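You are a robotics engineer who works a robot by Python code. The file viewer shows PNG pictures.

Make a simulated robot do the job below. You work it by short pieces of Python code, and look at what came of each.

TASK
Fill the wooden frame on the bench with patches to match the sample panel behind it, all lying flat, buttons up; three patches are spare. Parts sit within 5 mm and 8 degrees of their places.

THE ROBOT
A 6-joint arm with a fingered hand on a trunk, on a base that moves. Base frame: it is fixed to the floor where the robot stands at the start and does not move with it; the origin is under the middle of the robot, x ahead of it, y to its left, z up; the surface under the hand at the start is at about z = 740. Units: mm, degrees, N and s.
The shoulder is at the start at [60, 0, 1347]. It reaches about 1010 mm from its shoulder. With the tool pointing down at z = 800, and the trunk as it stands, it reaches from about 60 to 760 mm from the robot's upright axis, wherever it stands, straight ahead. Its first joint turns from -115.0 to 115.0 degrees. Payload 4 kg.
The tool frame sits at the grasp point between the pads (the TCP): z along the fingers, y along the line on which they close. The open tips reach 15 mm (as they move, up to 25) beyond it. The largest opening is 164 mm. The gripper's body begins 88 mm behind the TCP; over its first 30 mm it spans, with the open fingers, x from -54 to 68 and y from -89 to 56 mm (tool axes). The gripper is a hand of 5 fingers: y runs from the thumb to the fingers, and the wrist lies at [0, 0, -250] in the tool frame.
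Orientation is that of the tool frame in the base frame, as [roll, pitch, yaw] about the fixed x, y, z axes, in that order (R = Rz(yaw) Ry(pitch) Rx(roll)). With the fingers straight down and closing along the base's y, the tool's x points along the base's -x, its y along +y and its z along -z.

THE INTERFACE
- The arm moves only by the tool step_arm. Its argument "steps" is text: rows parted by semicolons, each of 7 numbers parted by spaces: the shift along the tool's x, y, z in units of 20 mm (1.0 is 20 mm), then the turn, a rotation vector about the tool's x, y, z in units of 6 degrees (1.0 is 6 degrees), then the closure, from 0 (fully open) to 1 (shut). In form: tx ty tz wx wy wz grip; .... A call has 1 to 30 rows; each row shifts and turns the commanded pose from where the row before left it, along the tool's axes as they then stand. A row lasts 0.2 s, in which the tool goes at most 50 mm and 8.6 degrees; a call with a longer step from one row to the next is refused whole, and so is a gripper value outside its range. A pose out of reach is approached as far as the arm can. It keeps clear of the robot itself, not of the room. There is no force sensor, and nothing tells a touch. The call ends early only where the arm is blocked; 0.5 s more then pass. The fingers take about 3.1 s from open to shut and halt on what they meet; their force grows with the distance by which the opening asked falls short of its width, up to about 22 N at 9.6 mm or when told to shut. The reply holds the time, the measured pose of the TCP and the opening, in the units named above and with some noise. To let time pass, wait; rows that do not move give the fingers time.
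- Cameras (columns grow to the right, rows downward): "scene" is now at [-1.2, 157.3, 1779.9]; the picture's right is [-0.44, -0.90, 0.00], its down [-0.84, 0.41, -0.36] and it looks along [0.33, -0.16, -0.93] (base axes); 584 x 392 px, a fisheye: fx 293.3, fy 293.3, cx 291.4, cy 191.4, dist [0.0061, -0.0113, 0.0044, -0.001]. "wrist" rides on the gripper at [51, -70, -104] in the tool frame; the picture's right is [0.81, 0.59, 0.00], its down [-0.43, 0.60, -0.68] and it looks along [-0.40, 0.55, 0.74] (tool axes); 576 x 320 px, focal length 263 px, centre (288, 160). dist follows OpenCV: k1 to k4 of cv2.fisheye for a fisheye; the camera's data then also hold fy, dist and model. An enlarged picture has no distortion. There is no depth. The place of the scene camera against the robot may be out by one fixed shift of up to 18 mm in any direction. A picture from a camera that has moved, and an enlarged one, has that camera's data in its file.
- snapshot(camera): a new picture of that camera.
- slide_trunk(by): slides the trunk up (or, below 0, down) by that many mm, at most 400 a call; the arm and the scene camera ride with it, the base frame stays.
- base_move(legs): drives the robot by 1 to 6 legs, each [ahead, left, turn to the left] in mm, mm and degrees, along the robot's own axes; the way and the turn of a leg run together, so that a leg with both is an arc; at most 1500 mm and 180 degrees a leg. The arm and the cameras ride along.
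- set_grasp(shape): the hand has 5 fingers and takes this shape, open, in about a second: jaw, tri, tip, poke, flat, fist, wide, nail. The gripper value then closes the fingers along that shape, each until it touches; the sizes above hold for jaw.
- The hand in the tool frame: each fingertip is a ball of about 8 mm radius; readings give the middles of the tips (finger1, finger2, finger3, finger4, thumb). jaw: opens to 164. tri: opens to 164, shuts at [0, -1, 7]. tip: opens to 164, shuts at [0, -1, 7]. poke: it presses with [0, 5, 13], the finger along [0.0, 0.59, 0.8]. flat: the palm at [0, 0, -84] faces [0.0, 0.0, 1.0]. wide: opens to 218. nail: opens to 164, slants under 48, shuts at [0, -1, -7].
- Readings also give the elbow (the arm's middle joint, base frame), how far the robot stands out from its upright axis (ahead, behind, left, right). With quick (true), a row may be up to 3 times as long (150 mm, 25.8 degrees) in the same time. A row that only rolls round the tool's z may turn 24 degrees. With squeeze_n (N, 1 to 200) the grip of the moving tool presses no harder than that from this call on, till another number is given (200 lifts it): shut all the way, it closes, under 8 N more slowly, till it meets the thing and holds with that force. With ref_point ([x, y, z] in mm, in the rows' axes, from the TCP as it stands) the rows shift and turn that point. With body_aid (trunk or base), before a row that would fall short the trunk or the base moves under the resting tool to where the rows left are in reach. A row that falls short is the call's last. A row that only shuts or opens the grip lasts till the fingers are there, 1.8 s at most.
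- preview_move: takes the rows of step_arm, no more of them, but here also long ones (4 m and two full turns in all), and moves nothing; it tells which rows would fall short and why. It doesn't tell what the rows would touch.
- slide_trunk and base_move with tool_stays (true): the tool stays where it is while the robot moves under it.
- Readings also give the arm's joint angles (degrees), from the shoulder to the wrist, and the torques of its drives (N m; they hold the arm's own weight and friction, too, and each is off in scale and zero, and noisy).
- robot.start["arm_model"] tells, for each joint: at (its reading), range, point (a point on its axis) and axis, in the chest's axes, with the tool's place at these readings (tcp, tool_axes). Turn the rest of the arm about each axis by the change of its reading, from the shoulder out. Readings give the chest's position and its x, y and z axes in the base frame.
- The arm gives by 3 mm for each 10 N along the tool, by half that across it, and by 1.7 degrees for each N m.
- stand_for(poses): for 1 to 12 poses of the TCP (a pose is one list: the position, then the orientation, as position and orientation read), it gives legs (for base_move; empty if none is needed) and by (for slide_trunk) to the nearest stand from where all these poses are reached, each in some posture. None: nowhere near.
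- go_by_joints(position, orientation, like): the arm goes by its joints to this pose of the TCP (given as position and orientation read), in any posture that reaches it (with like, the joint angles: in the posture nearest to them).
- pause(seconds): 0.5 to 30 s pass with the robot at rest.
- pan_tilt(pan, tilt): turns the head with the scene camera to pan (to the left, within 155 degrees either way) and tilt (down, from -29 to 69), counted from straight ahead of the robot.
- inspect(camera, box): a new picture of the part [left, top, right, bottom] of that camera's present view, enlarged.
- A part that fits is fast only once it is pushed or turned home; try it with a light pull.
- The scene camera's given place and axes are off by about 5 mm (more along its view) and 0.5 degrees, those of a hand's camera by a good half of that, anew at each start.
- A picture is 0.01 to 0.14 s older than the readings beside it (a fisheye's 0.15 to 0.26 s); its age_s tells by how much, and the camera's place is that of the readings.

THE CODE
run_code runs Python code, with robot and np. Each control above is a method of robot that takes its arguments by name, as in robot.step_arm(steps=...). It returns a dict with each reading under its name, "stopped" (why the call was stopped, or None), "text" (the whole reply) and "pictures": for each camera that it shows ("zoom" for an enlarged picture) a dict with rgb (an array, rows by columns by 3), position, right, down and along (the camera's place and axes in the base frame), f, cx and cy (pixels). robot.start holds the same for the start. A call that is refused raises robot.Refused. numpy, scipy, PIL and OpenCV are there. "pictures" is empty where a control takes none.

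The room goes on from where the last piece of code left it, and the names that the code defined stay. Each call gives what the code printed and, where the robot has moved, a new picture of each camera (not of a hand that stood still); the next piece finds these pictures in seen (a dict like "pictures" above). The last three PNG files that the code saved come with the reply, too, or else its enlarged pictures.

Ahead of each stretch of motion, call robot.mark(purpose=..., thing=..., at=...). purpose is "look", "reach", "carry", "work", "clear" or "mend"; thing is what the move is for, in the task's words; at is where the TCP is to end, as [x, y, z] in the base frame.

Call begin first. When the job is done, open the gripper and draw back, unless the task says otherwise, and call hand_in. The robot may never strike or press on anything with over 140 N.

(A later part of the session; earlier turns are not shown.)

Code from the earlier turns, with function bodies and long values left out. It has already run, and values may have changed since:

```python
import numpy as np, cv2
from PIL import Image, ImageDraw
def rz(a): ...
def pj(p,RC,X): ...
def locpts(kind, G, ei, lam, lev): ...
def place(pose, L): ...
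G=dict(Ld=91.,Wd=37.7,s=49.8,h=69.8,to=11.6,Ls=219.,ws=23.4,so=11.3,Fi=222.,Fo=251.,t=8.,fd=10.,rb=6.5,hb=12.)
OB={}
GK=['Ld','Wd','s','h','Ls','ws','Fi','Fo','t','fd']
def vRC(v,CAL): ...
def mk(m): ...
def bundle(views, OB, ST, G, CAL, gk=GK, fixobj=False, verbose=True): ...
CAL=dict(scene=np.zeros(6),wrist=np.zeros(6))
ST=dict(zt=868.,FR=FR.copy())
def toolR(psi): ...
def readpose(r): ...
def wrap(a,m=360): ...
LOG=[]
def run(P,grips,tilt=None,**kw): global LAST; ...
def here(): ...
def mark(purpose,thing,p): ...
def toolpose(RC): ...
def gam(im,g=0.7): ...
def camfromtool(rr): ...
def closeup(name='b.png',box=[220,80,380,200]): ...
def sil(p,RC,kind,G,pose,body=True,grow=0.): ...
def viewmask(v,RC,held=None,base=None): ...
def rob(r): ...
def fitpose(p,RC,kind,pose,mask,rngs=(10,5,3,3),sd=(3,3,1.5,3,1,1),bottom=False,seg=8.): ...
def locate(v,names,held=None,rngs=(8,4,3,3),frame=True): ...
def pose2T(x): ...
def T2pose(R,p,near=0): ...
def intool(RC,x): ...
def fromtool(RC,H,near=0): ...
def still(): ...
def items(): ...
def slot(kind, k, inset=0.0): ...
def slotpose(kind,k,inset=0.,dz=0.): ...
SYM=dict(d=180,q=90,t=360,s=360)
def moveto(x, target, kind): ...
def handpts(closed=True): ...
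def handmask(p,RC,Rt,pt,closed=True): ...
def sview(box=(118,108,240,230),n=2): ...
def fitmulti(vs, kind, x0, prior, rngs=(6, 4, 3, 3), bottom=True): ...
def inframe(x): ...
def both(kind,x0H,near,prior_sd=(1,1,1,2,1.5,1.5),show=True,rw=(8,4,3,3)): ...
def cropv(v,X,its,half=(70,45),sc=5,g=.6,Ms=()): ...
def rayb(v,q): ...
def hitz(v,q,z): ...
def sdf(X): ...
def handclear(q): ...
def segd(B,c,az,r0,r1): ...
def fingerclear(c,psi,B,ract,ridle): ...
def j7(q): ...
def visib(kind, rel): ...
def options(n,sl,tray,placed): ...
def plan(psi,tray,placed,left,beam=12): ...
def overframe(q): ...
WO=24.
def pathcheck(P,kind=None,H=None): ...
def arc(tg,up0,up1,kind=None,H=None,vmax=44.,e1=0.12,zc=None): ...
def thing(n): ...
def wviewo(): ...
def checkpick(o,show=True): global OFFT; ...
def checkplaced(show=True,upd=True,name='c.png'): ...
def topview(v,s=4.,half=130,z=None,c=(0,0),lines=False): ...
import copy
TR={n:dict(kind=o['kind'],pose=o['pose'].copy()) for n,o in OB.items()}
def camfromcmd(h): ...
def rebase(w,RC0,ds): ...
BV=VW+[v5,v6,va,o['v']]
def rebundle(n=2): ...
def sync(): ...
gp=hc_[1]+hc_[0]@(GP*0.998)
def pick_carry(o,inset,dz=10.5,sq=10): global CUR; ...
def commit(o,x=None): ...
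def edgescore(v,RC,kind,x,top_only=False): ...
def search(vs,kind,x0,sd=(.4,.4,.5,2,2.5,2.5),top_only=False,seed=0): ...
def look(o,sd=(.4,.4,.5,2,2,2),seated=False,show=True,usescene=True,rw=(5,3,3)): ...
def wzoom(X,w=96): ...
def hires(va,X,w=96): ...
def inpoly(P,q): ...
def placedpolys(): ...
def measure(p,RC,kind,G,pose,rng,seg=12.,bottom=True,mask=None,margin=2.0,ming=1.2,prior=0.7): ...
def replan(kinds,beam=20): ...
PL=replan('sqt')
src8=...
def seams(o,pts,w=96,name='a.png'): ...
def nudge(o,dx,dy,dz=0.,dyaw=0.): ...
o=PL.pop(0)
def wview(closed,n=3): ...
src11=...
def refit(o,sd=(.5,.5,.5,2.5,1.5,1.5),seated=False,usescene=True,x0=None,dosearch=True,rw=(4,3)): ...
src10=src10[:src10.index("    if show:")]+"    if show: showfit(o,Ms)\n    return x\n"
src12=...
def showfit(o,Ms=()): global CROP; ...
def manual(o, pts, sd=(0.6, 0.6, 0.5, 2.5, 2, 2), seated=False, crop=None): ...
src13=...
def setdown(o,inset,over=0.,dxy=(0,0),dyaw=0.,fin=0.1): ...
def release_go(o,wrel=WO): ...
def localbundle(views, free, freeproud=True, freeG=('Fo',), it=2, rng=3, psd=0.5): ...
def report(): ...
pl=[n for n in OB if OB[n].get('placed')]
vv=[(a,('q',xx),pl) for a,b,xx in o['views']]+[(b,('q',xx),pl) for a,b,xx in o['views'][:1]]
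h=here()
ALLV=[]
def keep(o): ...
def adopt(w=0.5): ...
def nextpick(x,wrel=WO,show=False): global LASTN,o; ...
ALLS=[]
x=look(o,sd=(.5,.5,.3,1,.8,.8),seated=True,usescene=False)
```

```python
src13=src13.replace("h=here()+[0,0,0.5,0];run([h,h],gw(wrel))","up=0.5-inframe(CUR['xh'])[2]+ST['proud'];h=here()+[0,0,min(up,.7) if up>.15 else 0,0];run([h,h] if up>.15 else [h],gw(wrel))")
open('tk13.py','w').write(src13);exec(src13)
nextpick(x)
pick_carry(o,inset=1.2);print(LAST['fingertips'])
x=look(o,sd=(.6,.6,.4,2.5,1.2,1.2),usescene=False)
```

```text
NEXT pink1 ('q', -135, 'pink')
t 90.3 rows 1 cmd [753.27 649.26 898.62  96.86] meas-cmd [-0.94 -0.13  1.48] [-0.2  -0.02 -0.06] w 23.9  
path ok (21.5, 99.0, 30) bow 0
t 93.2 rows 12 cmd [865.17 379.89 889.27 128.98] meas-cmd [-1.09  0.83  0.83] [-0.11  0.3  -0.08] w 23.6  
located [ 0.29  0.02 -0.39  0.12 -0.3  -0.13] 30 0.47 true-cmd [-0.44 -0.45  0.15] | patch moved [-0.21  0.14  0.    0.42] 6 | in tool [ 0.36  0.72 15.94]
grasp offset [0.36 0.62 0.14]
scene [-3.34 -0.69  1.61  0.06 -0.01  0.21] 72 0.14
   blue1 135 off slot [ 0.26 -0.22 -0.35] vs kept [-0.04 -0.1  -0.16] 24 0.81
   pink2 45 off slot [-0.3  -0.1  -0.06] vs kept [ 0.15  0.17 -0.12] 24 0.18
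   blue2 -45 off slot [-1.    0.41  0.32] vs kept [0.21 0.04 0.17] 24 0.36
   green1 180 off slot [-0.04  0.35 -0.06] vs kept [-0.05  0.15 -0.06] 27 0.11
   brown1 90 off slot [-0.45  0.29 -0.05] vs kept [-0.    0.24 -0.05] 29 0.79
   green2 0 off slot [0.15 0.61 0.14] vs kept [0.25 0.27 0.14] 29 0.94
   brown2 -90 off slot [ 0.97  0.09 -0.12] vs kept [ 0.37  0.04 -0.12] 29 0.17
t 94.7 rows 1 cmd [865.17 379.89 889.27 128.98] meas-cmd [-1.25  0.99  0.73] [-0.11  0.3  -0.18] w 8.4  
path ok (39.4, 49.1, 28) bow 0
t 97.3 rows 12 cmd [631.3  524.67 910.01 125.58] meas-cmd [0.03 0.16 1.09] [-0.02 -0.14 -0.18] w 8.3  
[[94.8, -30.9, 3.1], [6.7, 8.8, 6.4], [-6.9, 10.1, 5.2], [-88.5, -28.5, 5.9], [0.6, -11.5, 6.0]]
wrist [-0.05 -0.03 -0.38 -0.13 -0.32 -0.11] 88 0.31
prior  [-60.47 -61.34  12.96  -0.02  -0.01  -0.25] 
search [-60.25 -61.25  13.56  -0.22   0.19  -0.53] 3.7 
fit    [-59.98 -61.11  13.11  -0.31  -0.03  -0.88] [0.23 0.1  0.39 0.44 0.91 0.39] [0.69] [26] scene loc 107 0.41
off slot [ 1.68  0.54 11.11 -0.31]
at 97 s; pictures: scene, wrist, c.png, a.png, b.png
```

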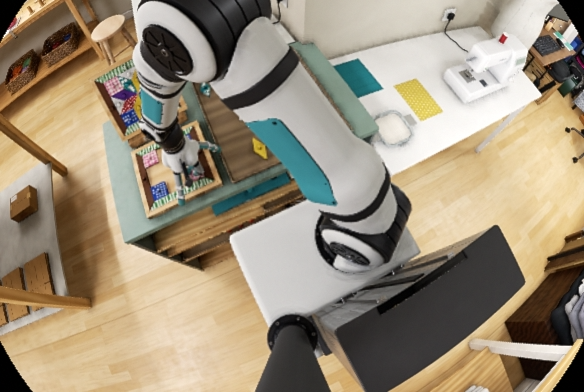

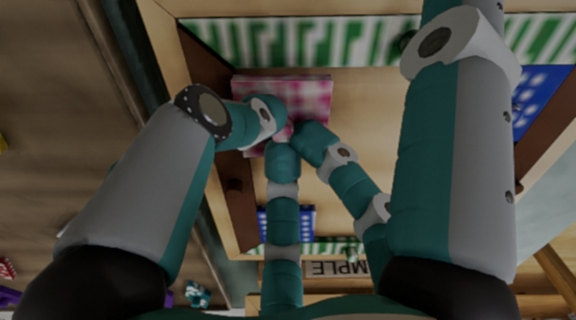

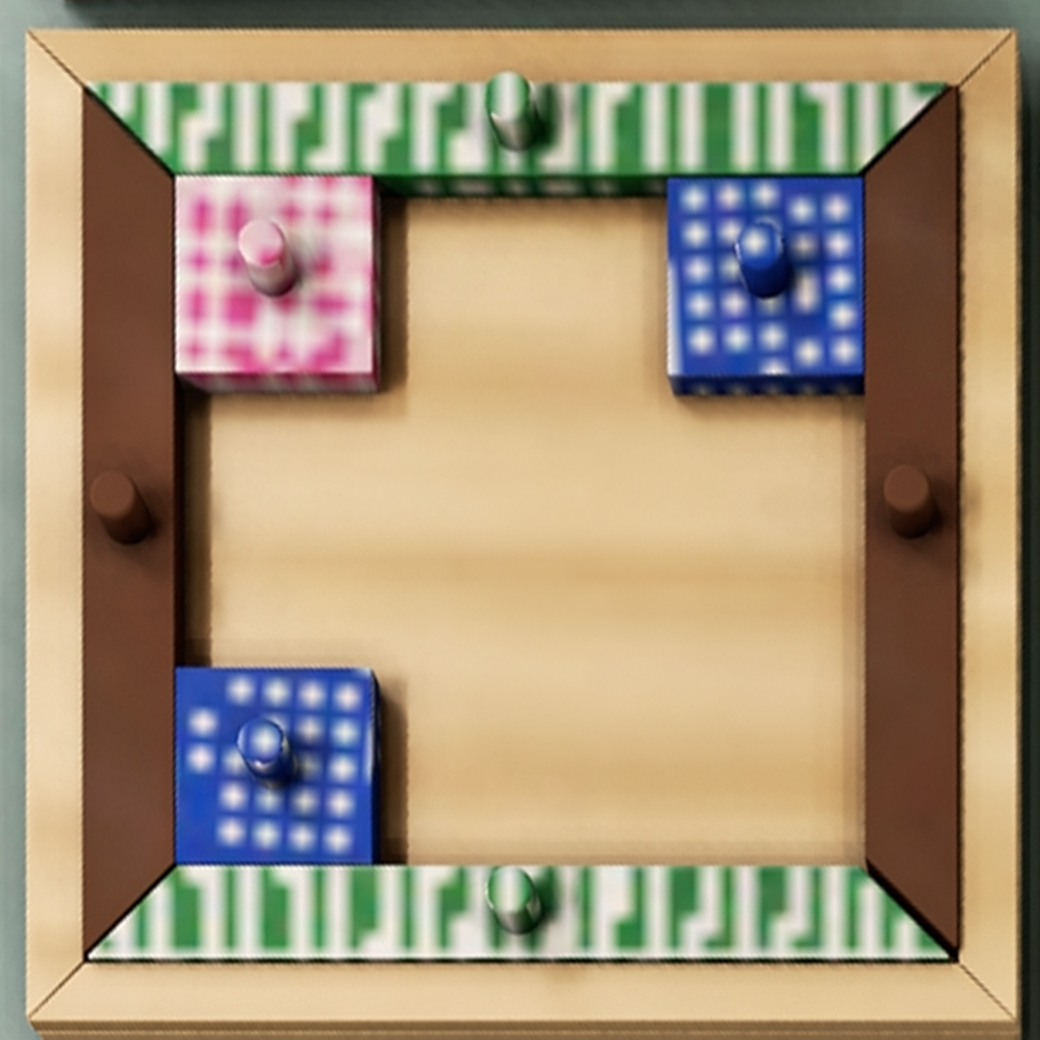

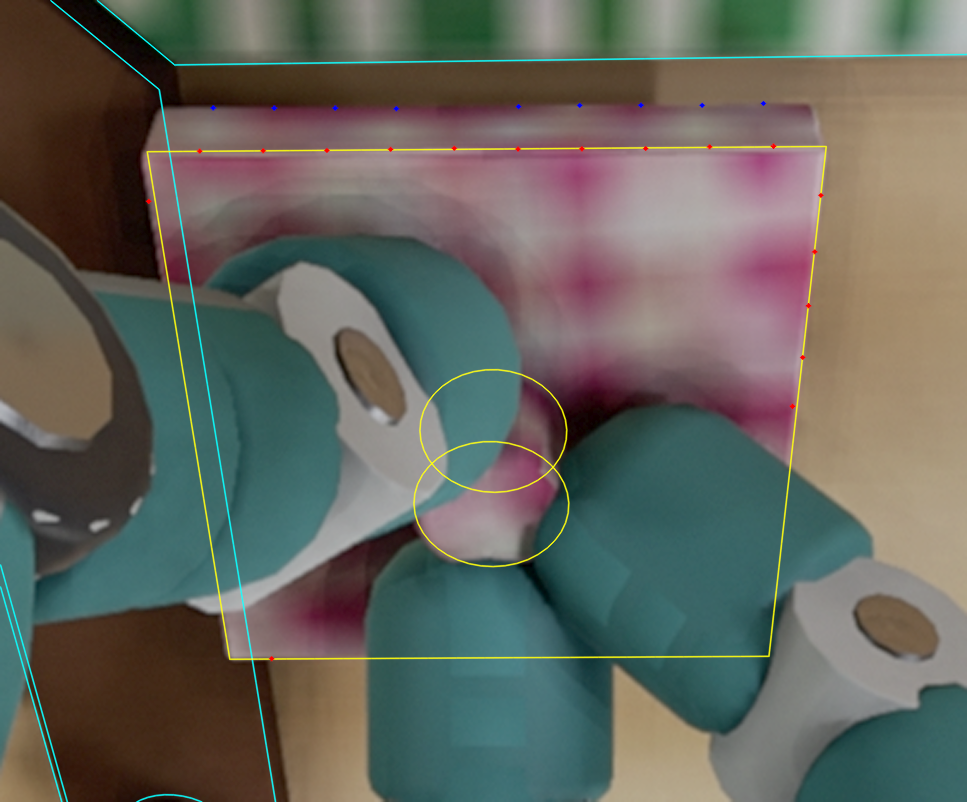

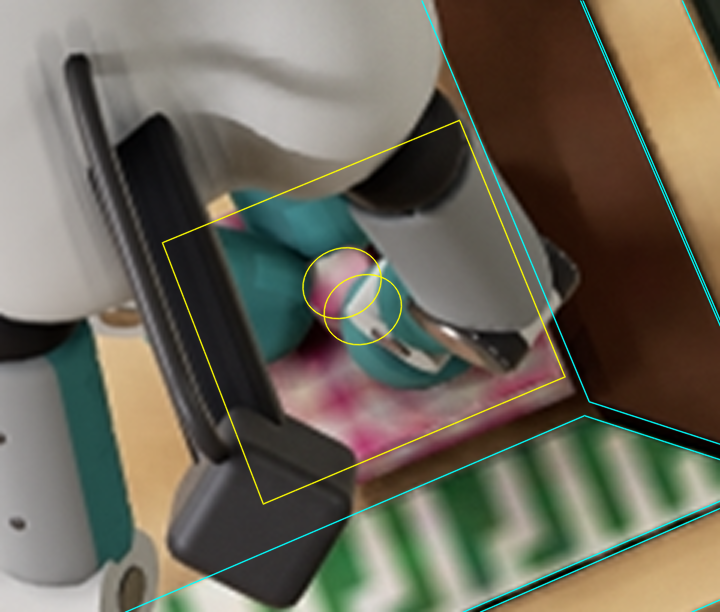

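```python
o['xh'][1]-=0.35;o['H']=intool(vRC(o['va'],CAL),o['xh'])
setdown(o,inset=1.2,over=0.5,fin=-0.1)
x=look(o,sd=(.4,.4,.3,1,.8,.8),seated=True,usescene=False)
```

```text
t 98.7 rows 6 cmd [629.13 523.97 898.8  125.89] meas-cmd [0.69 0.62 1.7 ] [-0.04 -0.28  0.01] w 8.3  
wrist [-0.27  0.89 -1.05 -0.19 -0.13 -0.21] 74 0.33
prior  [-61.81 -61.93   3.09   0.2    0.04  -0.93] 
search [-61.72 -61.54   3.61   0.13   0.14  -0.28] 4.8 
fit    [-61.59 -61.5    3.36   0.07   0.17  -0.35] [0.2  0.09 0.3  0.32 0.64 0.37] [0.43] [17] scene loc 103 0.41
off slot [0.06 0.15 1.36 0.07]
at 99 s; pictures: scene, wrist, a.png, b.png
```

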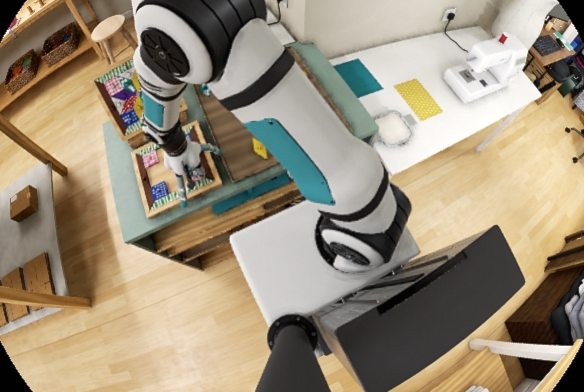

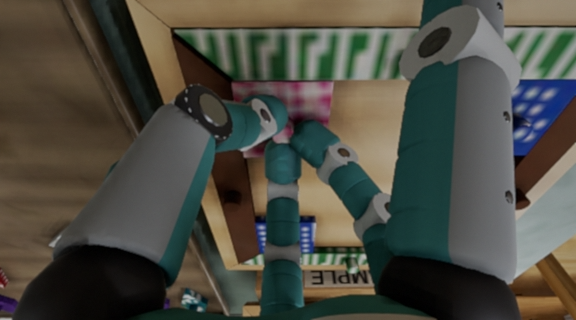

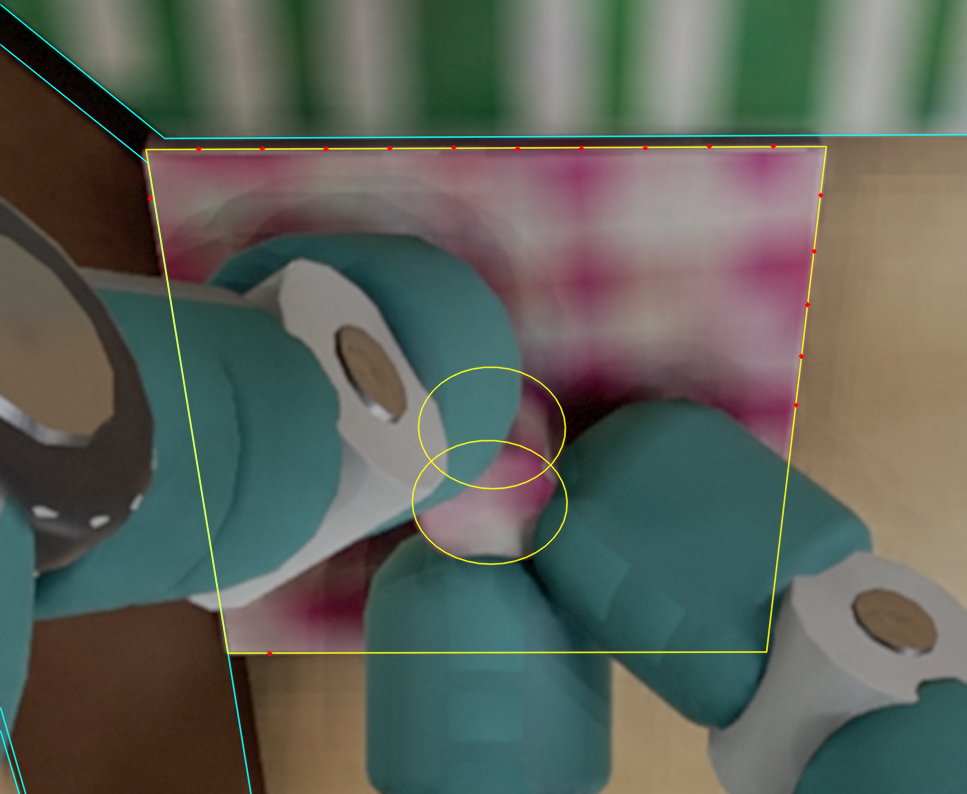

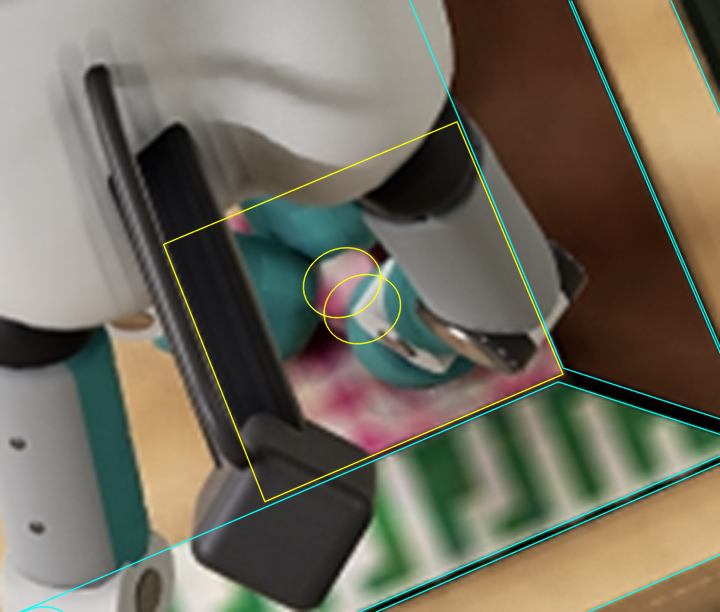

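```python
src13=src13.replace("h=here()+[0,0,min(up,.7) if up>.15 else 0,0];run([h,h] if up>.15 else [h],gw(wrel))","up=float(np.clip(up-.1,-1.2,.7));h=here()+[0,0,up if abs(up)>.2 else 0,0];run([h,h] if abs(up)>.2 else [h],[1. if up<0 else gw(wrel),gw(wrel)] if abs(up)>.2 else gw(wrel))")
open('tk13.py','w').write(src13);exec(src13)
x[1]-=0.2
nextpick(x,show=True)
pick_carry(o,inset=1.2);print(LAST['fingertips'])
x=look(o,sd=(.6,.6,.4,2.5,1.2,1.2),usescene=False)
```

```text
NEXT triD ('t', 180, 'tri')
t 100.5 rows 2 cmd [629.13 523.97 897.84 125.89] meas-cmd [-1.79 -0.19  1.16] [-0.16 -0.12  0.01] w 30.4  
path ok (161.0, 99.0, 96) bow 0
t 104.6 rows 15 cmd [603.16  83.69 889.27 158.91] meas-cmd [-0.98  0.24  1.33] [-0.17 -0.15 -0.41] w 24.1  
located [ 1.   -0.33  0.21 -0.12 -0.42  0.  ] 42 0.42 true-cmd [ 0.06  0.09 -0.19] | patch moved [0.04 0.   0.   0.27] 4 | in tool [ 0.08  0.03 15.61]
grasp offset [ 0.08 -0.07 -0.19]
scene [-1.09  0.01  1.15  0.09 -0.08  0.24] 69 0.09
   pink1 -135 off slot [0.32 0.34 0.  ] vs kept [ 0.26  0.39 -0.07] 24 0.42
   blue1 135 off slot [ 0.26 -0.18 -0.33] vs kept [-0.04 -0.06 -0.14] 24 0.81
   pink2 45 off slot [-0.32 -0.1  -0.07] vs kept [ 0.05  0.09 -0.07] 24 0.17
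   blue2 -45 off slot [-1.01  0.44  0.31] vs kept [0.2  0.07 0.16] 24 0.38
   green1 180 off slot [-0.11  0.27 -0.15] vs kept [-0.11  0.07 -0.15] 27 0.23
   brown1 90 off slot [-0.44  0.32 -0.05] vs kept [ 0.01  0.27 -0.05] 29 0.76
   green2 0 off slot [0.13 0.56 0.16] vs kept [0.23 0.21 0.16] 29 0.96
   brown2 -90 off slot [ 0.96  0.15 -0.16] vs kept [ 0.36  0.1  -0.16] 25 0.38
t 105.7 rows 1 cmd [603.16  83.69 889.27 158.91] meas-cmd [-1.24  0.36  1.33] [-0.04 -0.09 -0.41] w 10.8  
path ok (124.5, 205.0, 96) bow 0
t 110.1 rows 17 cmd [620.76 585.03 909.68 158.73] meas-cmd [-1.15  0.61 -0.48] [-0.17 -0.15 -0.24] w 9.0  
[[89.1, -28.5, 4.7], [8.3, 9.6, 6.0], [-5.7, 10.1, 5.5], [-89.7, -28.7, 5.3], [0.3, -10.9, 6.1]]
wrist [ 0.61 -0.41 -0.6  -0.04 -0.32 -0.11] 109 0.4
prior  [-71.11  -0.52  12.74   0.15  -0.04   0.07] 
search [-70.83  -0.07  12.89   5.15   0.66  -1.82] 3.5 
fit    [-70.86  -0.13  12.99   4.99   0.56  -2.56] [0.2  0.15 0.41 0.46 0.94 0.61] [0.27] [31] scene loc 104 0.39
off slot [ 1.04 -0.13 10.99  4.99]
at 110 s; pictures: scene, wrist, c.png, a.png, b.png
```

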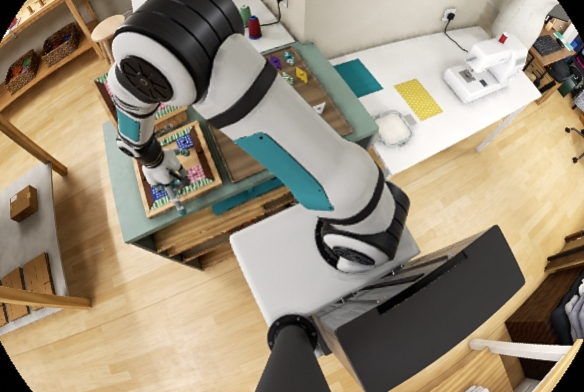

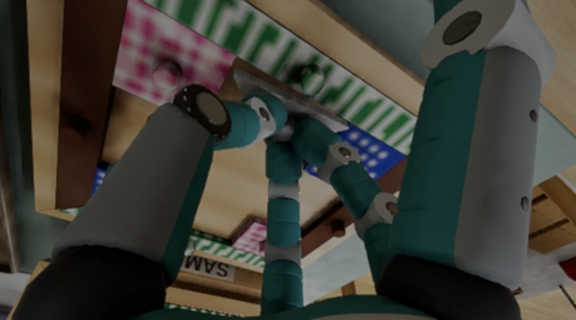

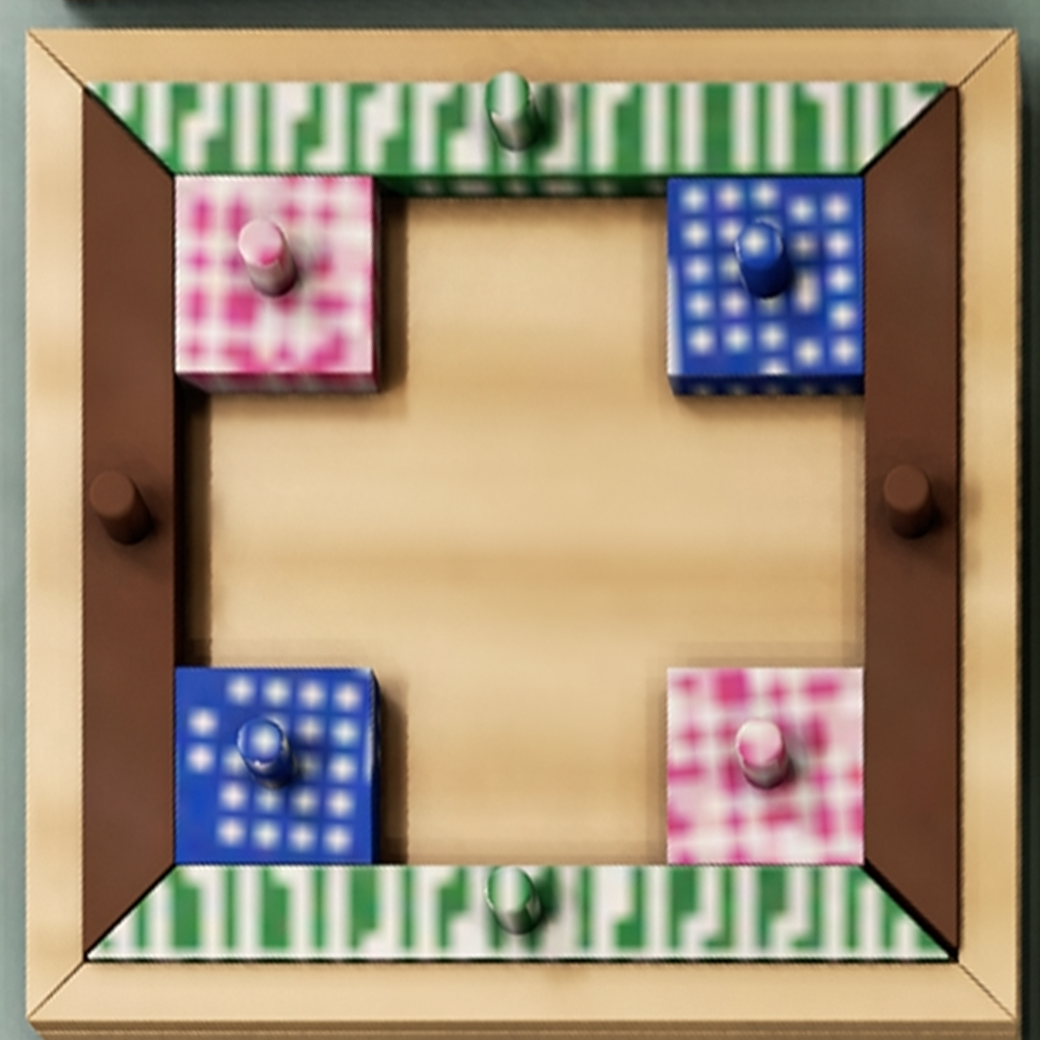

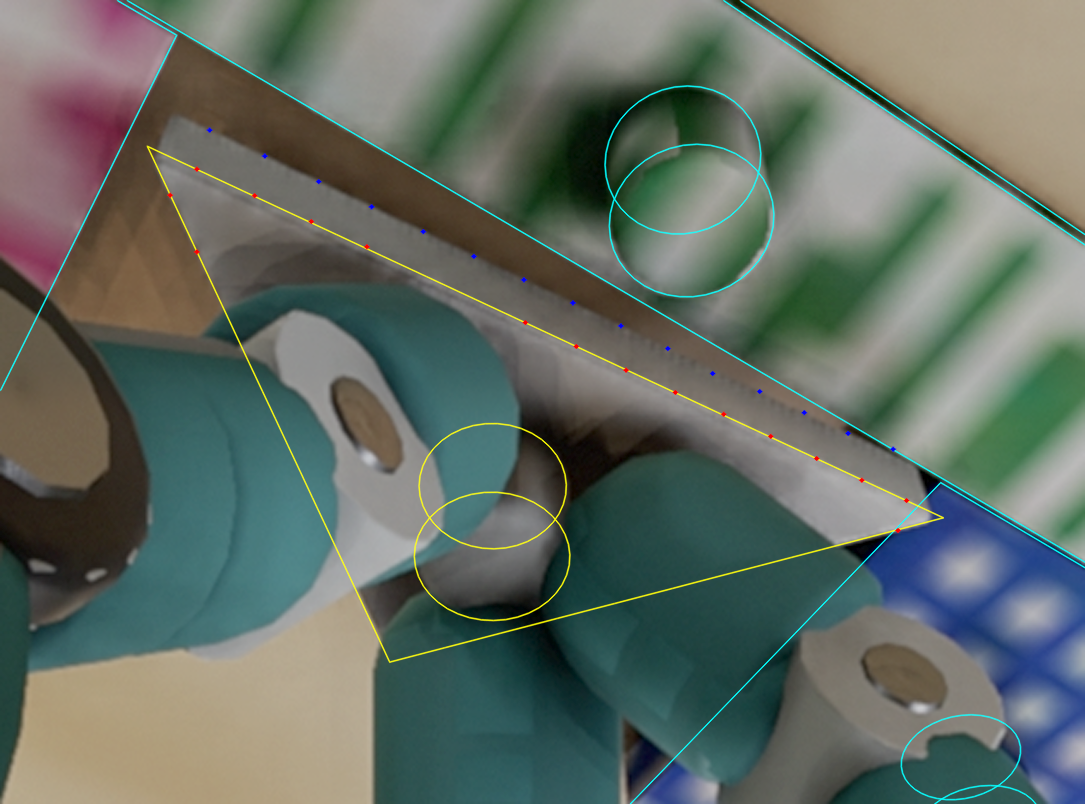

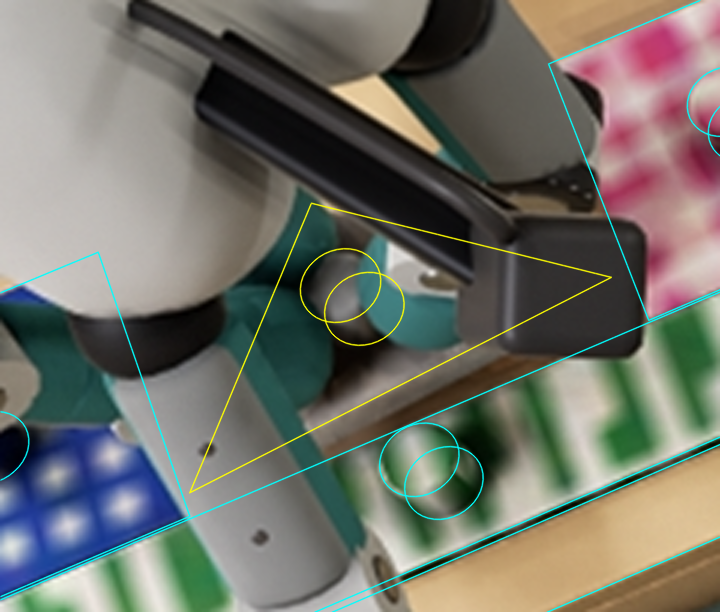

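```python
s11=src11.replace("side=(q5[4]-q0[1])@nn\n","side=(q5[4]-q0[1])@nn;ppm=(q5[3]-q0[1])@nn;tn=side/depth/ppm\n")
s11=s11.replace("(0.5 if lev else 1)))","(0.5 if lev else 1),(-min(1,-tn)*ppm if tn<0 else 0)*(lev==0)-(lev==1)*min(1,tn)*ppm,(min(1,tn/.15)*ppm if tn>0 else 0)*(lev==0)))").replace("reshape(-1,8)","reshape(-1,10)")
s11+='''
def resid(p,RC,kind,G,pose,M):
    q=pj(p,RC,place(pose,locpts(kind,G,M[:,0].astype(int),M[:,1],M[:,2])))
    r=((q-M[:,3:5])*M[:,5:7]).sum(1)
    if M.shape[1]>8: r=r+G['bn']*M[:,8]+G['bf']*M[:,9]
    return r*M[:,7]
'''
open('tk11b.py','w').write(s11);exec(s11)
Gold=dict(G);STold=copy.deepcopy(ST);CALold=copy.deepcopy(CAL);OBold=copy.deepcopy(OB);TRold=copy.deepcopy(TR)
G['bn']=0.3;G['bf']=0.
BV.append(o['v']);o['v']['names']=[n for n in TR if not OB[n].get('placed')]
for w in BV: w['p']['early']=True if w is not o['v'] else False
for w in BV[4:]: w['ds']=np.array([.6,.6,.6,.15,.15,.15])
for k in range(3):
    for w in BV:
        RC=vRC(w,CAL);m=mk(w['mask'])
        w['M']={n:measure(w['p'],RC,TR[n]['kind'],G,TR[n]['pose'],3,bottom=True,mask=m) for n in (w.get('names') or TR)}
        for kk in ('fi','fo'): w['M'][kk]=measure(w['p'],RC,kk,G,ST['FR'],3,bottom=False,mask=m,seg=15) if (kk=='fo' or BV.index(w)<8) else np.zeros((0,10))
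    s=bundle(BV,TR,ST,G,CAL,gk=[g for g in GK if g!='fd']+['bn','bf'])
for w in BV: print(w['d'].round(2))
```

```text
Traceback (most recent call last):
  File "code65", line 21, in <module>
    for kk in ('fi','fo'): w['M'][kk]=measure(w['p'],RC,kk,G,ST['FR'],3,bottom=False,mask=m,seg=15) if (kk=='fo' or BV.index(w)<8) else np.zeros((0,10))
                                                                                                                    ~~~~~~~~^^^
ValueError: The truth value of an array with more than one element is ambiguous. Use a.any() or a.all()
at 110 s; pictures: none, as the robot has not moved
```

```python
for k in range(3):
    for i,w in enumerate(BV):
        RC=vRC(w,CAL);m=mk(w['mask'])
        w['M']={n:measure(w['p'],RC,TR[n]['kind'],G,TR[n]['pose'],3,bottom=True,mask=m) for n in (w.get('names') or TR)}
        for kk in ('fi','fo'): w['M'][kk]=measure(w['p'],RC,kk,G,ST['FR'],3,bottom=False,mask=m,seg=15) if (kk=='fo' or i<8) else np.zeros((0,10))
    s=bundle(BV,TR,ST,G,CAL,gk=[g for g in GK if g!='fd']+['bn','bf'])
for w in BV: print(w['d'].round(2))
print(STold,CALold)
```

```text
cost 159.6 3003 {'Ld': 90.38, 'Wd': 37.35, 's': 49.06, 'h': 68.93, 'Ls': 216.34, 'ws': 23.06, 'Fi': 219.72, 'Fo': 248.42, 't': 7.35, 'bn': -0.07, 'bf': 0.01} zt 873.29 +-2.34 [691.69 586.26 881.27   0.36]
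{'scene': array([ 2.43, -6.11,  6.93, -0.26, -0.21, -0.21]), 'wrist': array([ 2.15,  2.6 ,  4.41, -0.22,  0.03, -0.02])} [0.4  1.58 1.74 0.05 0.08 0.08]
cost 160.7 3006 {'Ld': 90.36, 'Wd': 37.35, 's': 49.07, 'h': 68.93, 'Ls': 216.34, 'ws': 23.05, 'Fi': 219.73, 'Fo': 248.43, 't': 7.35, 'bn': -0.08, 'bf': 0.01} zt 873.28 +-2.34 [691.68 586.26 881.25   0.36]
{'scene': array([ 2.44, -6.12,  6.91, -0.27, -0.21, -0.21]), 'wrist': array([ 2.17,  2.6 ,  4.41, -0.22,  0.03, -0.02])} [0.4  1.58 1.74 0.05 0.08 0.08]
cost 160.7 3006 {'Ld': 90.34, 'Wd': 37.35, 's': 49.06, 'h': 68.92, 'Ls': 216.33, 'ws': 23.05, 'Fi': 219.72, 'Fo': 248.43, 't': 7.35, 'bn': -0.08, 'bf': 0.01} zt 873.28 +-2.34 [691.68 586.26 881.25   0.36]
{'scene': array([ 2.44, -6.13,  6.91, -0.27, -0.21, -0.21]), 'wrist': array([ 2.17,  2.6 ,  4.41, -0.22,  0.03, -0.02])} [0.4  1.58 1.74 0.05 0.08 0.08]
[-2.02 -0.8   1.05  0.01  0.    0.2 ]
[ 2.06  0.71 -0.98 -0.03 -0.02 -0.21]
[-0.71 -0.45  0.35 -0.02 -0.03 -0.11]
[-0.45 -0.22 -0.31 -0.01  0.01 -0.04]
[-0.07  0.21 -0.02  0.03  0.07  0.07]
[-0.14  0.28 -0.3   0.03  0.06  0.08]
[-0.32  0.13 -0.23  0.02  0.07  0.1 ]
[ 0.   -0.09 -0.06  0.03  0.06  0.05]
[-0.07  0.11  0.14  0.06 -0.06  0.04]
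[ 0.21 -0.31  0.16 -0.09  0.17 -0.09]
[ 0.05  0.31  0.5  -0.   -0.03  0.05]
[ 0.82 -0.23 -0.02 -0.09 -0.29  0.02]
{'zt': np.float64(873.4734270198592), 'FR': array([691.49482167, 585.52048345, 881.56921669,   0.32182715]), 'proud': np.float64(1.9999840902761463)} {'scene': array([ 1.9927498 , -5.5356349 ,  7.51234129, -0.22948354, -0.16927303, -0.16732519]), 'wrist': array([ 2.15954128,  2.42789762,  3.97541982, -0.20874684,  0.09808259,  0.04871619])}
at 110 s; pictures: none, as the robot has not moved
```

```python
G.clear();G.update(Gold);G['bn']=0.;G['bf']=0.;ST.update(copy.deepcopy(STold));CAL.update(copy.deepcopy(CALold))
for n in TR: TR[n]['pose']=TRold[n]['pose'].copy()
for l in LOG[3:]:
    r=l['r'];f=np.array(r['fingertips'])[[1,2,4]]
    print(r['time'],l['cmd'].round(1),'w',r['width'],'r',np.hypot(f[:,0],f[:,1]).mean().round(1),'z',f[:,2].mean().round(1),'dz',(readpose(r)[1][2]-l['cmd'][2]).round(1),r['joint torques'][1],r['joint torques'][3])
```

```text
12.1 [704.6 239.4 889.1 216. ] w 7.5 r 11.9 z 6.9 dz 0.5 -19.72 -4.54
13.2 [704.6 239.4 913.1 216. ] w 8.4 r 11.3 z 6.0 dz -0.3 -18.9 -5.37
15.5 [693.3 487.7 909.6 217.2] w 8.3 r 11.5 z 6.0 dz 0.4 -21.73 -5.21
16.5 [693.  486.9 898.9 217.5] w 8.3 r 11.5 z 6.3 dz 1.2 -21.3 -5.01
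18.2 [693.  486.9 898.9 217.5] w 24.7 r 19.7 z 5.8 dz 1.1 -21.6 -5.52
21.3 [681.9 399.3 889.3 146.9] w 24.7 r 19.7 z 5.8 dz 1.3 -20.0 -4.86
22.8 [680.  399.3 889.3 146.9] w 7.1 r 11.2 z 6.9 dz 0.6 -18.82 -4.5
26.3 [594.1 586.1 909.5  57. ] w 6.0 r 11.4 z 7.3 dz -0.3 -20.14 -5.3
27.6 [593.6 585.9 900.   59. ] w 5.9 r 11.4 z 7.3 dz 1.1 -20.67 -4.36
29.3 [593.6 585.9 900.   59. ] w 23.6 r 19.8 z 6.6 dz 1.1 -20.24 -4.79
33.0 [681.1 273.6 889.6 149.9] w 23.6 r 19.8 z 6.6 dz -0.3 -19.34 -3.88
34.3 [681.1 273.6 889.6 149.9] w 6.0 r 11.7 z 6.9 dz 0.8 -17.91 -3.91
38.2 [788.  587.2 910.5  60. ] w 5.3 r 11.4 z 7.0 dz 0.4 -26.69 -7.32
39.5 [789.2 587.2 900.6  61.4] w 5.3 r 11.1 z 6.9 dz 0.5 -26.2 -7.21
40.0 [790.5 587.2 900.7  62. ] w 5.7 r 11.4 z 6.7 dz -0.4 -26.61 -8.2
41.6 [790.5 587.2 900.7  62. ] w 24.7 r 20.2 z 6.4 dz 0.0 -26.75 -7.13
44.1 [681.9 359.3 888.7  29.9] w 24.7 r 19.9 z 6.3 dz 0.1 -18.97 -4.44
45.3 [682.5 360.7 888.7  29.9] w 21.0 r 11.8 z 3.4 dz -0.1 -19.64 -4.33
48.4 [691.1 683.8 909.3  30.1] w 16.2 r 11.5 z 4.4 dz 0.4 -26.25 -6.35
49.9 [690.  685.1 899.8  30.3] w 13.9 r 11.7 z 4.8 dz 0.9 -25.23 -6.87
51.6 [690.  685.1 900.3  30.3] w 23.9 r 19.8 z 6.4 dz -0.1 -26.23 -6.78
56.5 [743.9  64.5 889.3  78.5] w 24.9 r 20.0 z 6.3 dz 0.1 -21.31 -5.25
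57.2 [743.9  64.5 889.3  78.5] w 13.5 r 13.9 z 6.4 dz 0.3 -21.63 -4.05
61.3 [751.1 525.8 910.  108. ] w 7.5 r 11.3 z 6.4 dz 1.0 -24.49 -6.16
62.9 [752.8 524.6 899.9 108.6] w 7.4 r 11.3 z 6.4 dz -0.2 -23.95 -6.52
64.5 [752.8 524.6 900.4 108.6] w 25.6 r 20.4 z 6.1 dz -0.7 -24.15 -6.44
67.2 [855.7 249.9 889.3 111.6] w 25.6 r 20.4 z 6.1 dz 1.5 -26.69 -6.53
68.9 [855.5 251.2 888.3 111.6] w 5.5 r 11.6 z 7.3 dz 1.6 -23.99 -5.62
72.3 [629.5 646.  910.2 107.9] w 5.8 r 11.7 z 6.5 dz -0.9 -23.04 -5.84
73.6 [629.7 648.  899.8 107.1] w 5.2 r 11.3 z 6.6 dz 1.8 -22.84 -6.04
74.5 [629.7 648.1 900.4 107.1] w 5.2 r 11.3 z 6.6 dz 2.1 -22.99 -5.69
75.2 [629.8 649.4 899.2 107.1] w 5.7 r 11.3 z 6.6 dz 0.4 -21.84 -5.56
77.0 [629.8 649.4 899.7 107.1] w 22.9 r 20.2 z 7.1 dz -0.1 -22.19 -6.04
81.4 [752.3 144.3 889.3  98.9] w 22.9 r 20.2 z 7.1 dz 0.7 -22.89 -4.86
82.9 [752.3 144.9 888.3  98.9] w 6.4 r 11.3 z 7.2 dz 2.5 -21.36 -4.99
87.4 [751.5 646.3 909.9  96. ] w 6.8 r 11.5 z 5.9 dz 1.4 -26.88 -7.1
88.7 [753.3 649.3 898.6  96.9] w 6.9 r 11.2 z 6.1 dz 2.5 -26.56 -8.36
90.3 [753.3 649.3 898.6  96.9] w 23.9 r 19.9 z 6.2 dz 1.5 -26.3 -7.38
93.2 [865.2 379.9 889.3 129. ] w 23.6 r 19.9 z 6.2 dz 0.8 -26.46 -6.56
94.7 [865.2 379.9 889.3 129. ] w 8.4 r 11.6 z 5.9 dz 0.7 -26.35 -7.03
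97.3 [631.3 524.7 910.  125.6] w 8.3 r 11.6 z 5.9 dz 1.1 -19.96 -4.63
98.7 [629.1 524.  898.8 125.9] w 8.3 r 11.9 z 5.6 dz 1.7 -17.65 -2.99
100.5 [629.1 524.  897.8 125.9] w 30.4 r 18.2 z 3.9 dz 1.2 -19.26 -5.21
104.6 [603.2  83.7 889.3 158.9] w 24.1 r 20.1 z 6.9 dz 1.3 -17.81 -3.52
105.7 [603.2  83.7 889.3 158.9] w 10.8 r 12.4 z 6.1 dz 1.3 -17.24 -4.44
110.1 [620.8 585.  909.7 158.7] w 9.0 r 11.7 z 5.9 dz -0.5 -21.07 -4.91
at 110 s; pictures: none, as the robot has not moved
```

```python
src8=src8.replace("o['H']=H=(H[0],np.r_[gp[:2],hz])","o['H']=H=(H[0],np.r_[gp[:2],hz+0.6])");open('tk8.py','w').write(src8);exec(src8)
src13=src13.replace("up=float(np.clip(up-.1,-1.2,.7))","up=0.45");open('tk13.py','w').write(src13);exec(src13)
o['H0']=(o['H0'][0],o['H0'][1]+[0,0,0.6])
x=refit(o,sd=(.6,.6,.25,4,1.2,1.5),usescene=False)
report()
```

```text
wrist [ 0.62 -0.41 -0.61 -0.04 -0.32 -0.11] 106 0.4
prior  [-71.11  -0.52  12.14   0.15  -0.04   0.07] 
search [-70.52   0.05  12.29   5.42   1.45  -2.45] 3.6 
fit    [-70.5   -0.09  12.27   5.08   0.76  -2.6 ] [0.15 0.16 0.29 0.6  1.23 0.62] [0.36] [31]
off slot [ 1.4  -0.09 10.27  5.08]
   pink1 -135 [0.19 0.14 0.04]
   blue1 135 [ 0.3  -0.12 -0.19]
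   pink2 45 [-0.38 -0.19  0.  ]
   blue2 -45 [-1.21  0.37  0.15]
   green1 180 [-0.   0.2  0. ]
   brown1 90 [-0.45  0.05  0.  ]
   green2 0 [-0.1   0.35  0.  ]
   brown2 -90 [0.6  0.05 0.  ]
at 110 s; pictures: a.png, b.png
```

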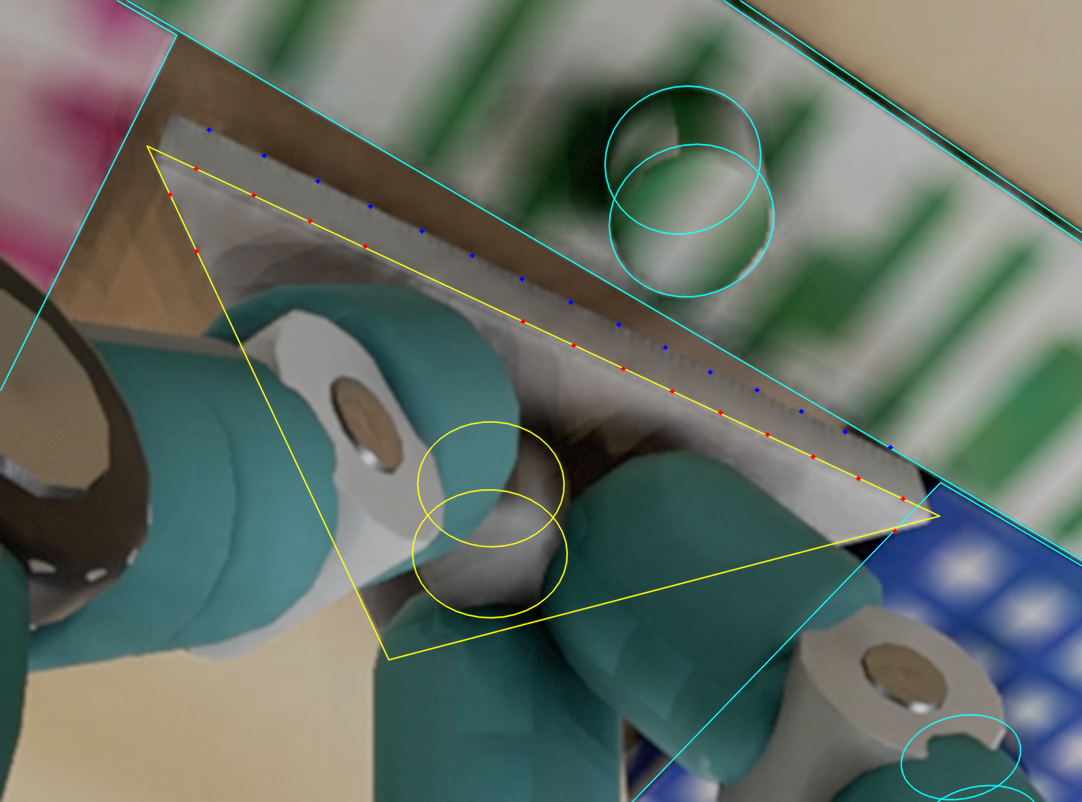

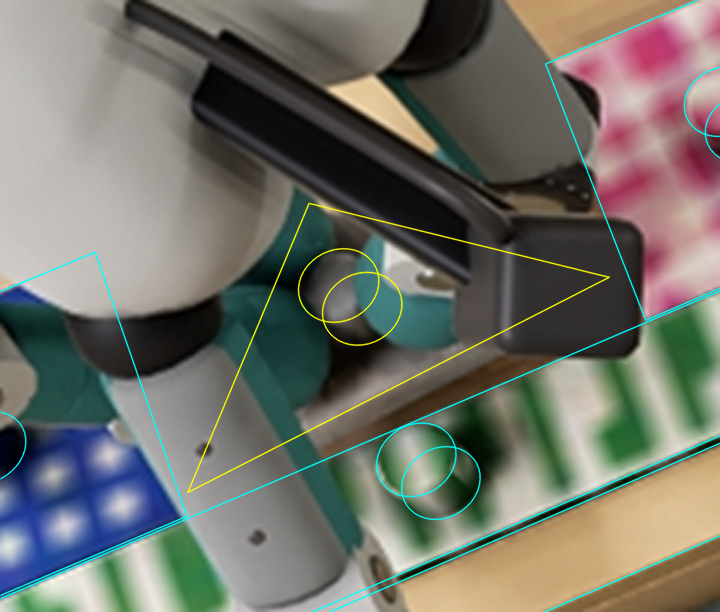

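```python
def clearnow(o):
    kind=OB[o['n']]['kind'];t=moveto(o['xh'],slotpose(kind,o['sl'][1]),kind)
    Bp=np.array([q['pose'][:2] for q in OB.values() if q.get('placed')])
    c=(*fingerclear(t[:2],t[3],Bp,(14,23),(90,112)),handclear(t));print('clear: active %.1f idle %.1f panel %.1f'%c,'psi',t[3].round(1));return c
c=clearnow(o);assert c[0]>16 and c[1]>18
setdown(o,inset=1.2,over=0.3,fin=0.15);print(LAST['joint torques'])
x=look(o,sd=(.4,.4,.2,1,.8,1.5),seated=True,usescene=False)
```

```text
clear: active 23.3 idle 20.4 panel 131.6 psi 153.7
t 111.8 rows 6 cmd [619.06 585.11 899.56 153.65] meas-cmd [-0.65  0.3  -0.36] [-0.22 -0.    0.15] w 9.0  
[-1.0, -21.5, -1.51, -5.16, 0.3, 0.33, 0.05]
Traceback (most recent call last):
  File "code69", line 8, in <module>
    x=look(o,sd=(.4,.4,.2,1,.8,1.5),seated=True,usescene=False)
TypeError: look() got an unexpected keyword argument 'seated'
at 112 s; pictures: scene, wrist
```

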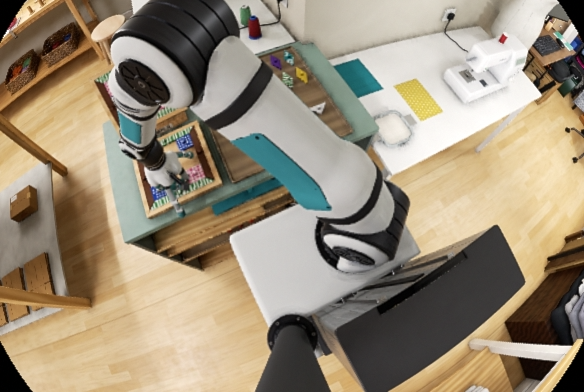

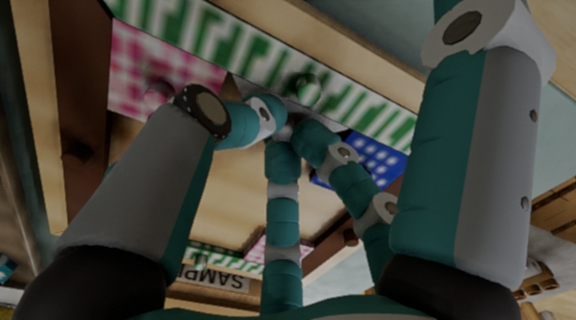

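```python
exec(src10);exec(src12)
x=look(o,sd=(.4,.4,.2,1,.8,1.5),seated=True,usescene=False)
```

```text
wrist [-0.09  0.2  -0.63  0.08 -0.12 -0.33] 105 0.44
prior  [-71.9   -0.18   2.4    0.3    0.69  -2.49] 
search [-71.37  -0.23   2.43   0.01   0.31  -2.9 ] 4.9 
fit    [-71.46  -0.23   2.41   0.05   0.32  -2.13] [0.21 0.15 0.22 0.35 0.68 1.58] [0.2] [16] scene loc 103 0.39
off slot [ 0.44 -0.23  0.41  0.05]
at 112 s; pictures: a.png, b.png
```

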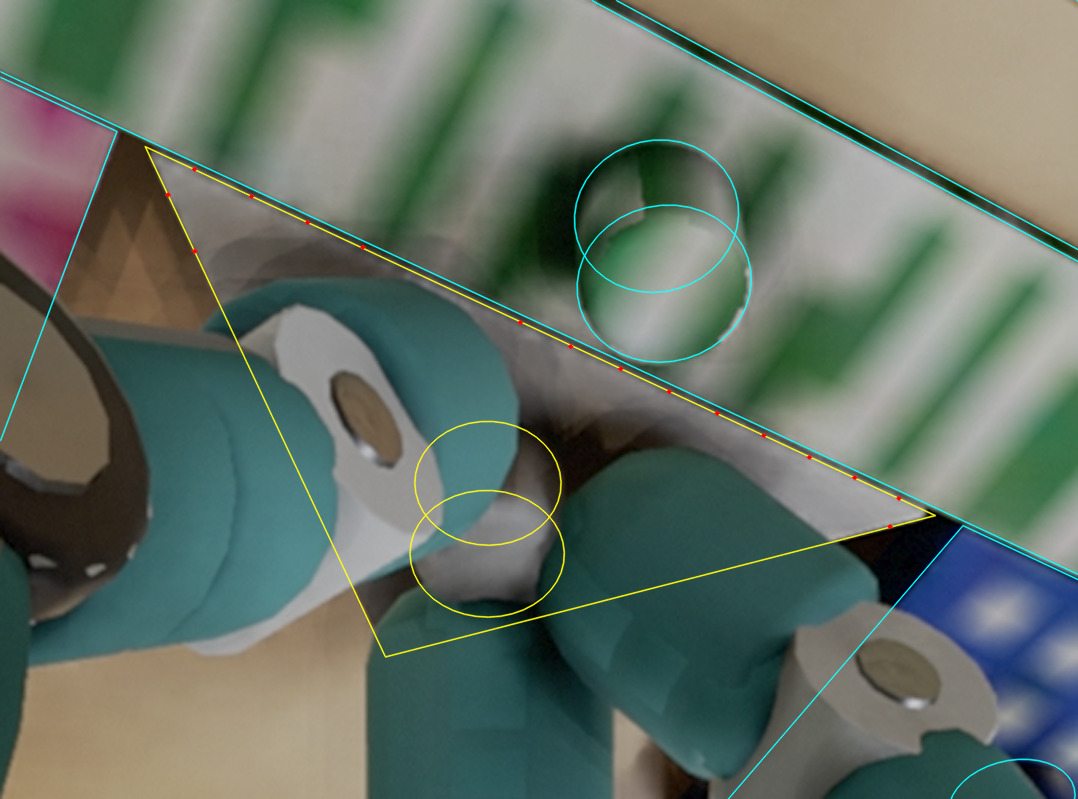

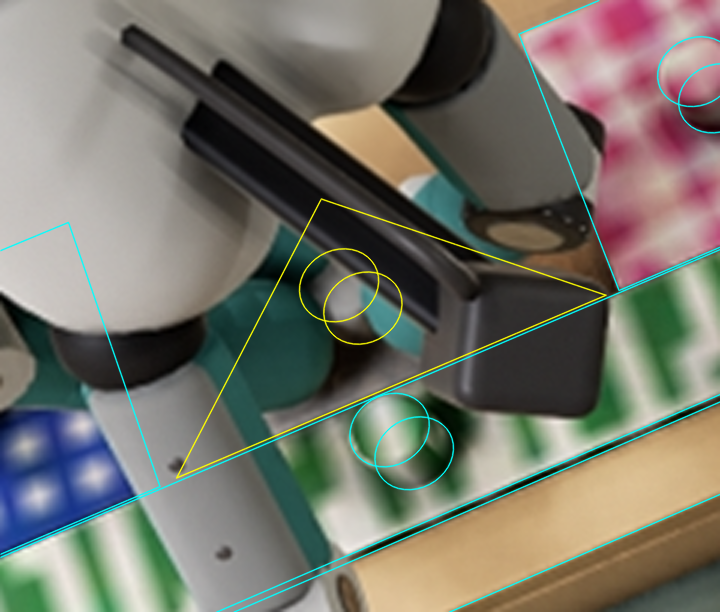

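```python
def checkplaced(show=True,name='c.png',verbose=False):
    vs=sview();RCs=vRC(vs,CAL);h=here();vs['mask0']=handmask(vs['p'],RCs,toolR(h[3]),h[:3],False)
    pl=[n for n in OB if OB[n].get('placed')]
    RCs,k,rms=locate(vs,still(),rngs=(8,5,3,2.5));out=[]
    for n in pl:
        q=OB[n];x,M,sd,r2=fitpose(vs['p'],RCs,q['kind'],q['pose'],vs['mask'],rngs=(2.5,2.5),sd=(.6,.6,.02,1,.02,.02),seg=6)
        e=inframe(x[:4])-inframe(slotpose(*q['sl'][:2]));e[3]=wrap(e[3],SYM[q['kind']]);q['xs']=x[:4];d=(x[:4]-q['pose'])[[0,1,3]]
        if verbose or n==LASTN or np.abs(d[:2]).max()>0.45: print('  ',n,q['sl'][1],'off slot',e[[0,1,3]].round(2),'vs kept',d.round(2),len(M),round(r2,2))
    if show: Image.fromarray(topview(vs,s=4.2,half=115)).save(name)
    return vs
nextpick(x)
pick_carry(o,inset=1.2);print(LAST['fingertips'])
x=look(o,sd=(.6,.6,.25,3.5,1.2,1.5),usescene=False);c=clearnow(o)
```

```text
NEXT triC ('t', -90, 'tri')
t 113.5 rows 2 cmd [619.06 585.11 900.01 153.65] meas-cmd [0.13 0.48 1.09] [-0.22 -0.    0.15] w 24.1  
path ok (132.2, 99.0, 108) bow 0
t 117.2 rows 14 cmd [611.91 183.6  889.27 185.89] meas-cmd [-0.41 -0.05  0.03] [-0.18 -0.22 -0.19] w 24.2  
located [-0.07 -0.47 -0.62  0.08 -0.31  0.  ] 33 0.29 true-cmd [ 0.21 -1.19  0.03] | patch moved [0. 0. 0. 0.] 2 | in tool [ 0.13  1.36 15.83]
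grasp offset [0.13 1.26 0.03]
   triD 180 off slot [ 0.24 -0.25  0.08] vs kept [-0.2  -0.02  0.03] 23 0.61
t 118.5 rows 2 cmd [611.66 184.84 889.27 185.89] meas-cmd [-0.79 -0.14  1.23] [-0.18 -0.22 -0.19] w 20.1  
path ok (111.6, 119.4, 108) bow 0
t 123.0 rows 17 cmd [691.79 514.81 910.5   96.  ] meas-cmd [ 1.25 -1.17 -0.2 ] [0.09 0.11 0.1 ] w 0.1  
[[89.5, -28.6, 4.8], [4.8, 3.0, 10.4], [-7.2, 4.2, 10.3], [-89.1, -29.2, 5.3], [-0.4, -7.4, 6.8]]
wrist [-0.66  1.55  0.1   0.12 -0.06 -0.18] 78 0.49
prior  [  0.38 -71.95  13.32  90.3    0.    -0.07] 
search [  0.45 -71.56  13.32  81.91  -0.41  -0.74] 1.1 
fit    [  0.49 -71.62  13.3   81.74  -0.38  -0.43] [0.44 0.42 0.29 1.04 1.41 1.68] [0.22] [5] scene loc 155 0.43
off slot [ 0.49  0.28 11.3  -8.26]
clear: active 24.7 idle 22.8 panel 104.6 psi 104.3
at 123 s; pictures: scene, wrist, c.png, a.png, b.png
```

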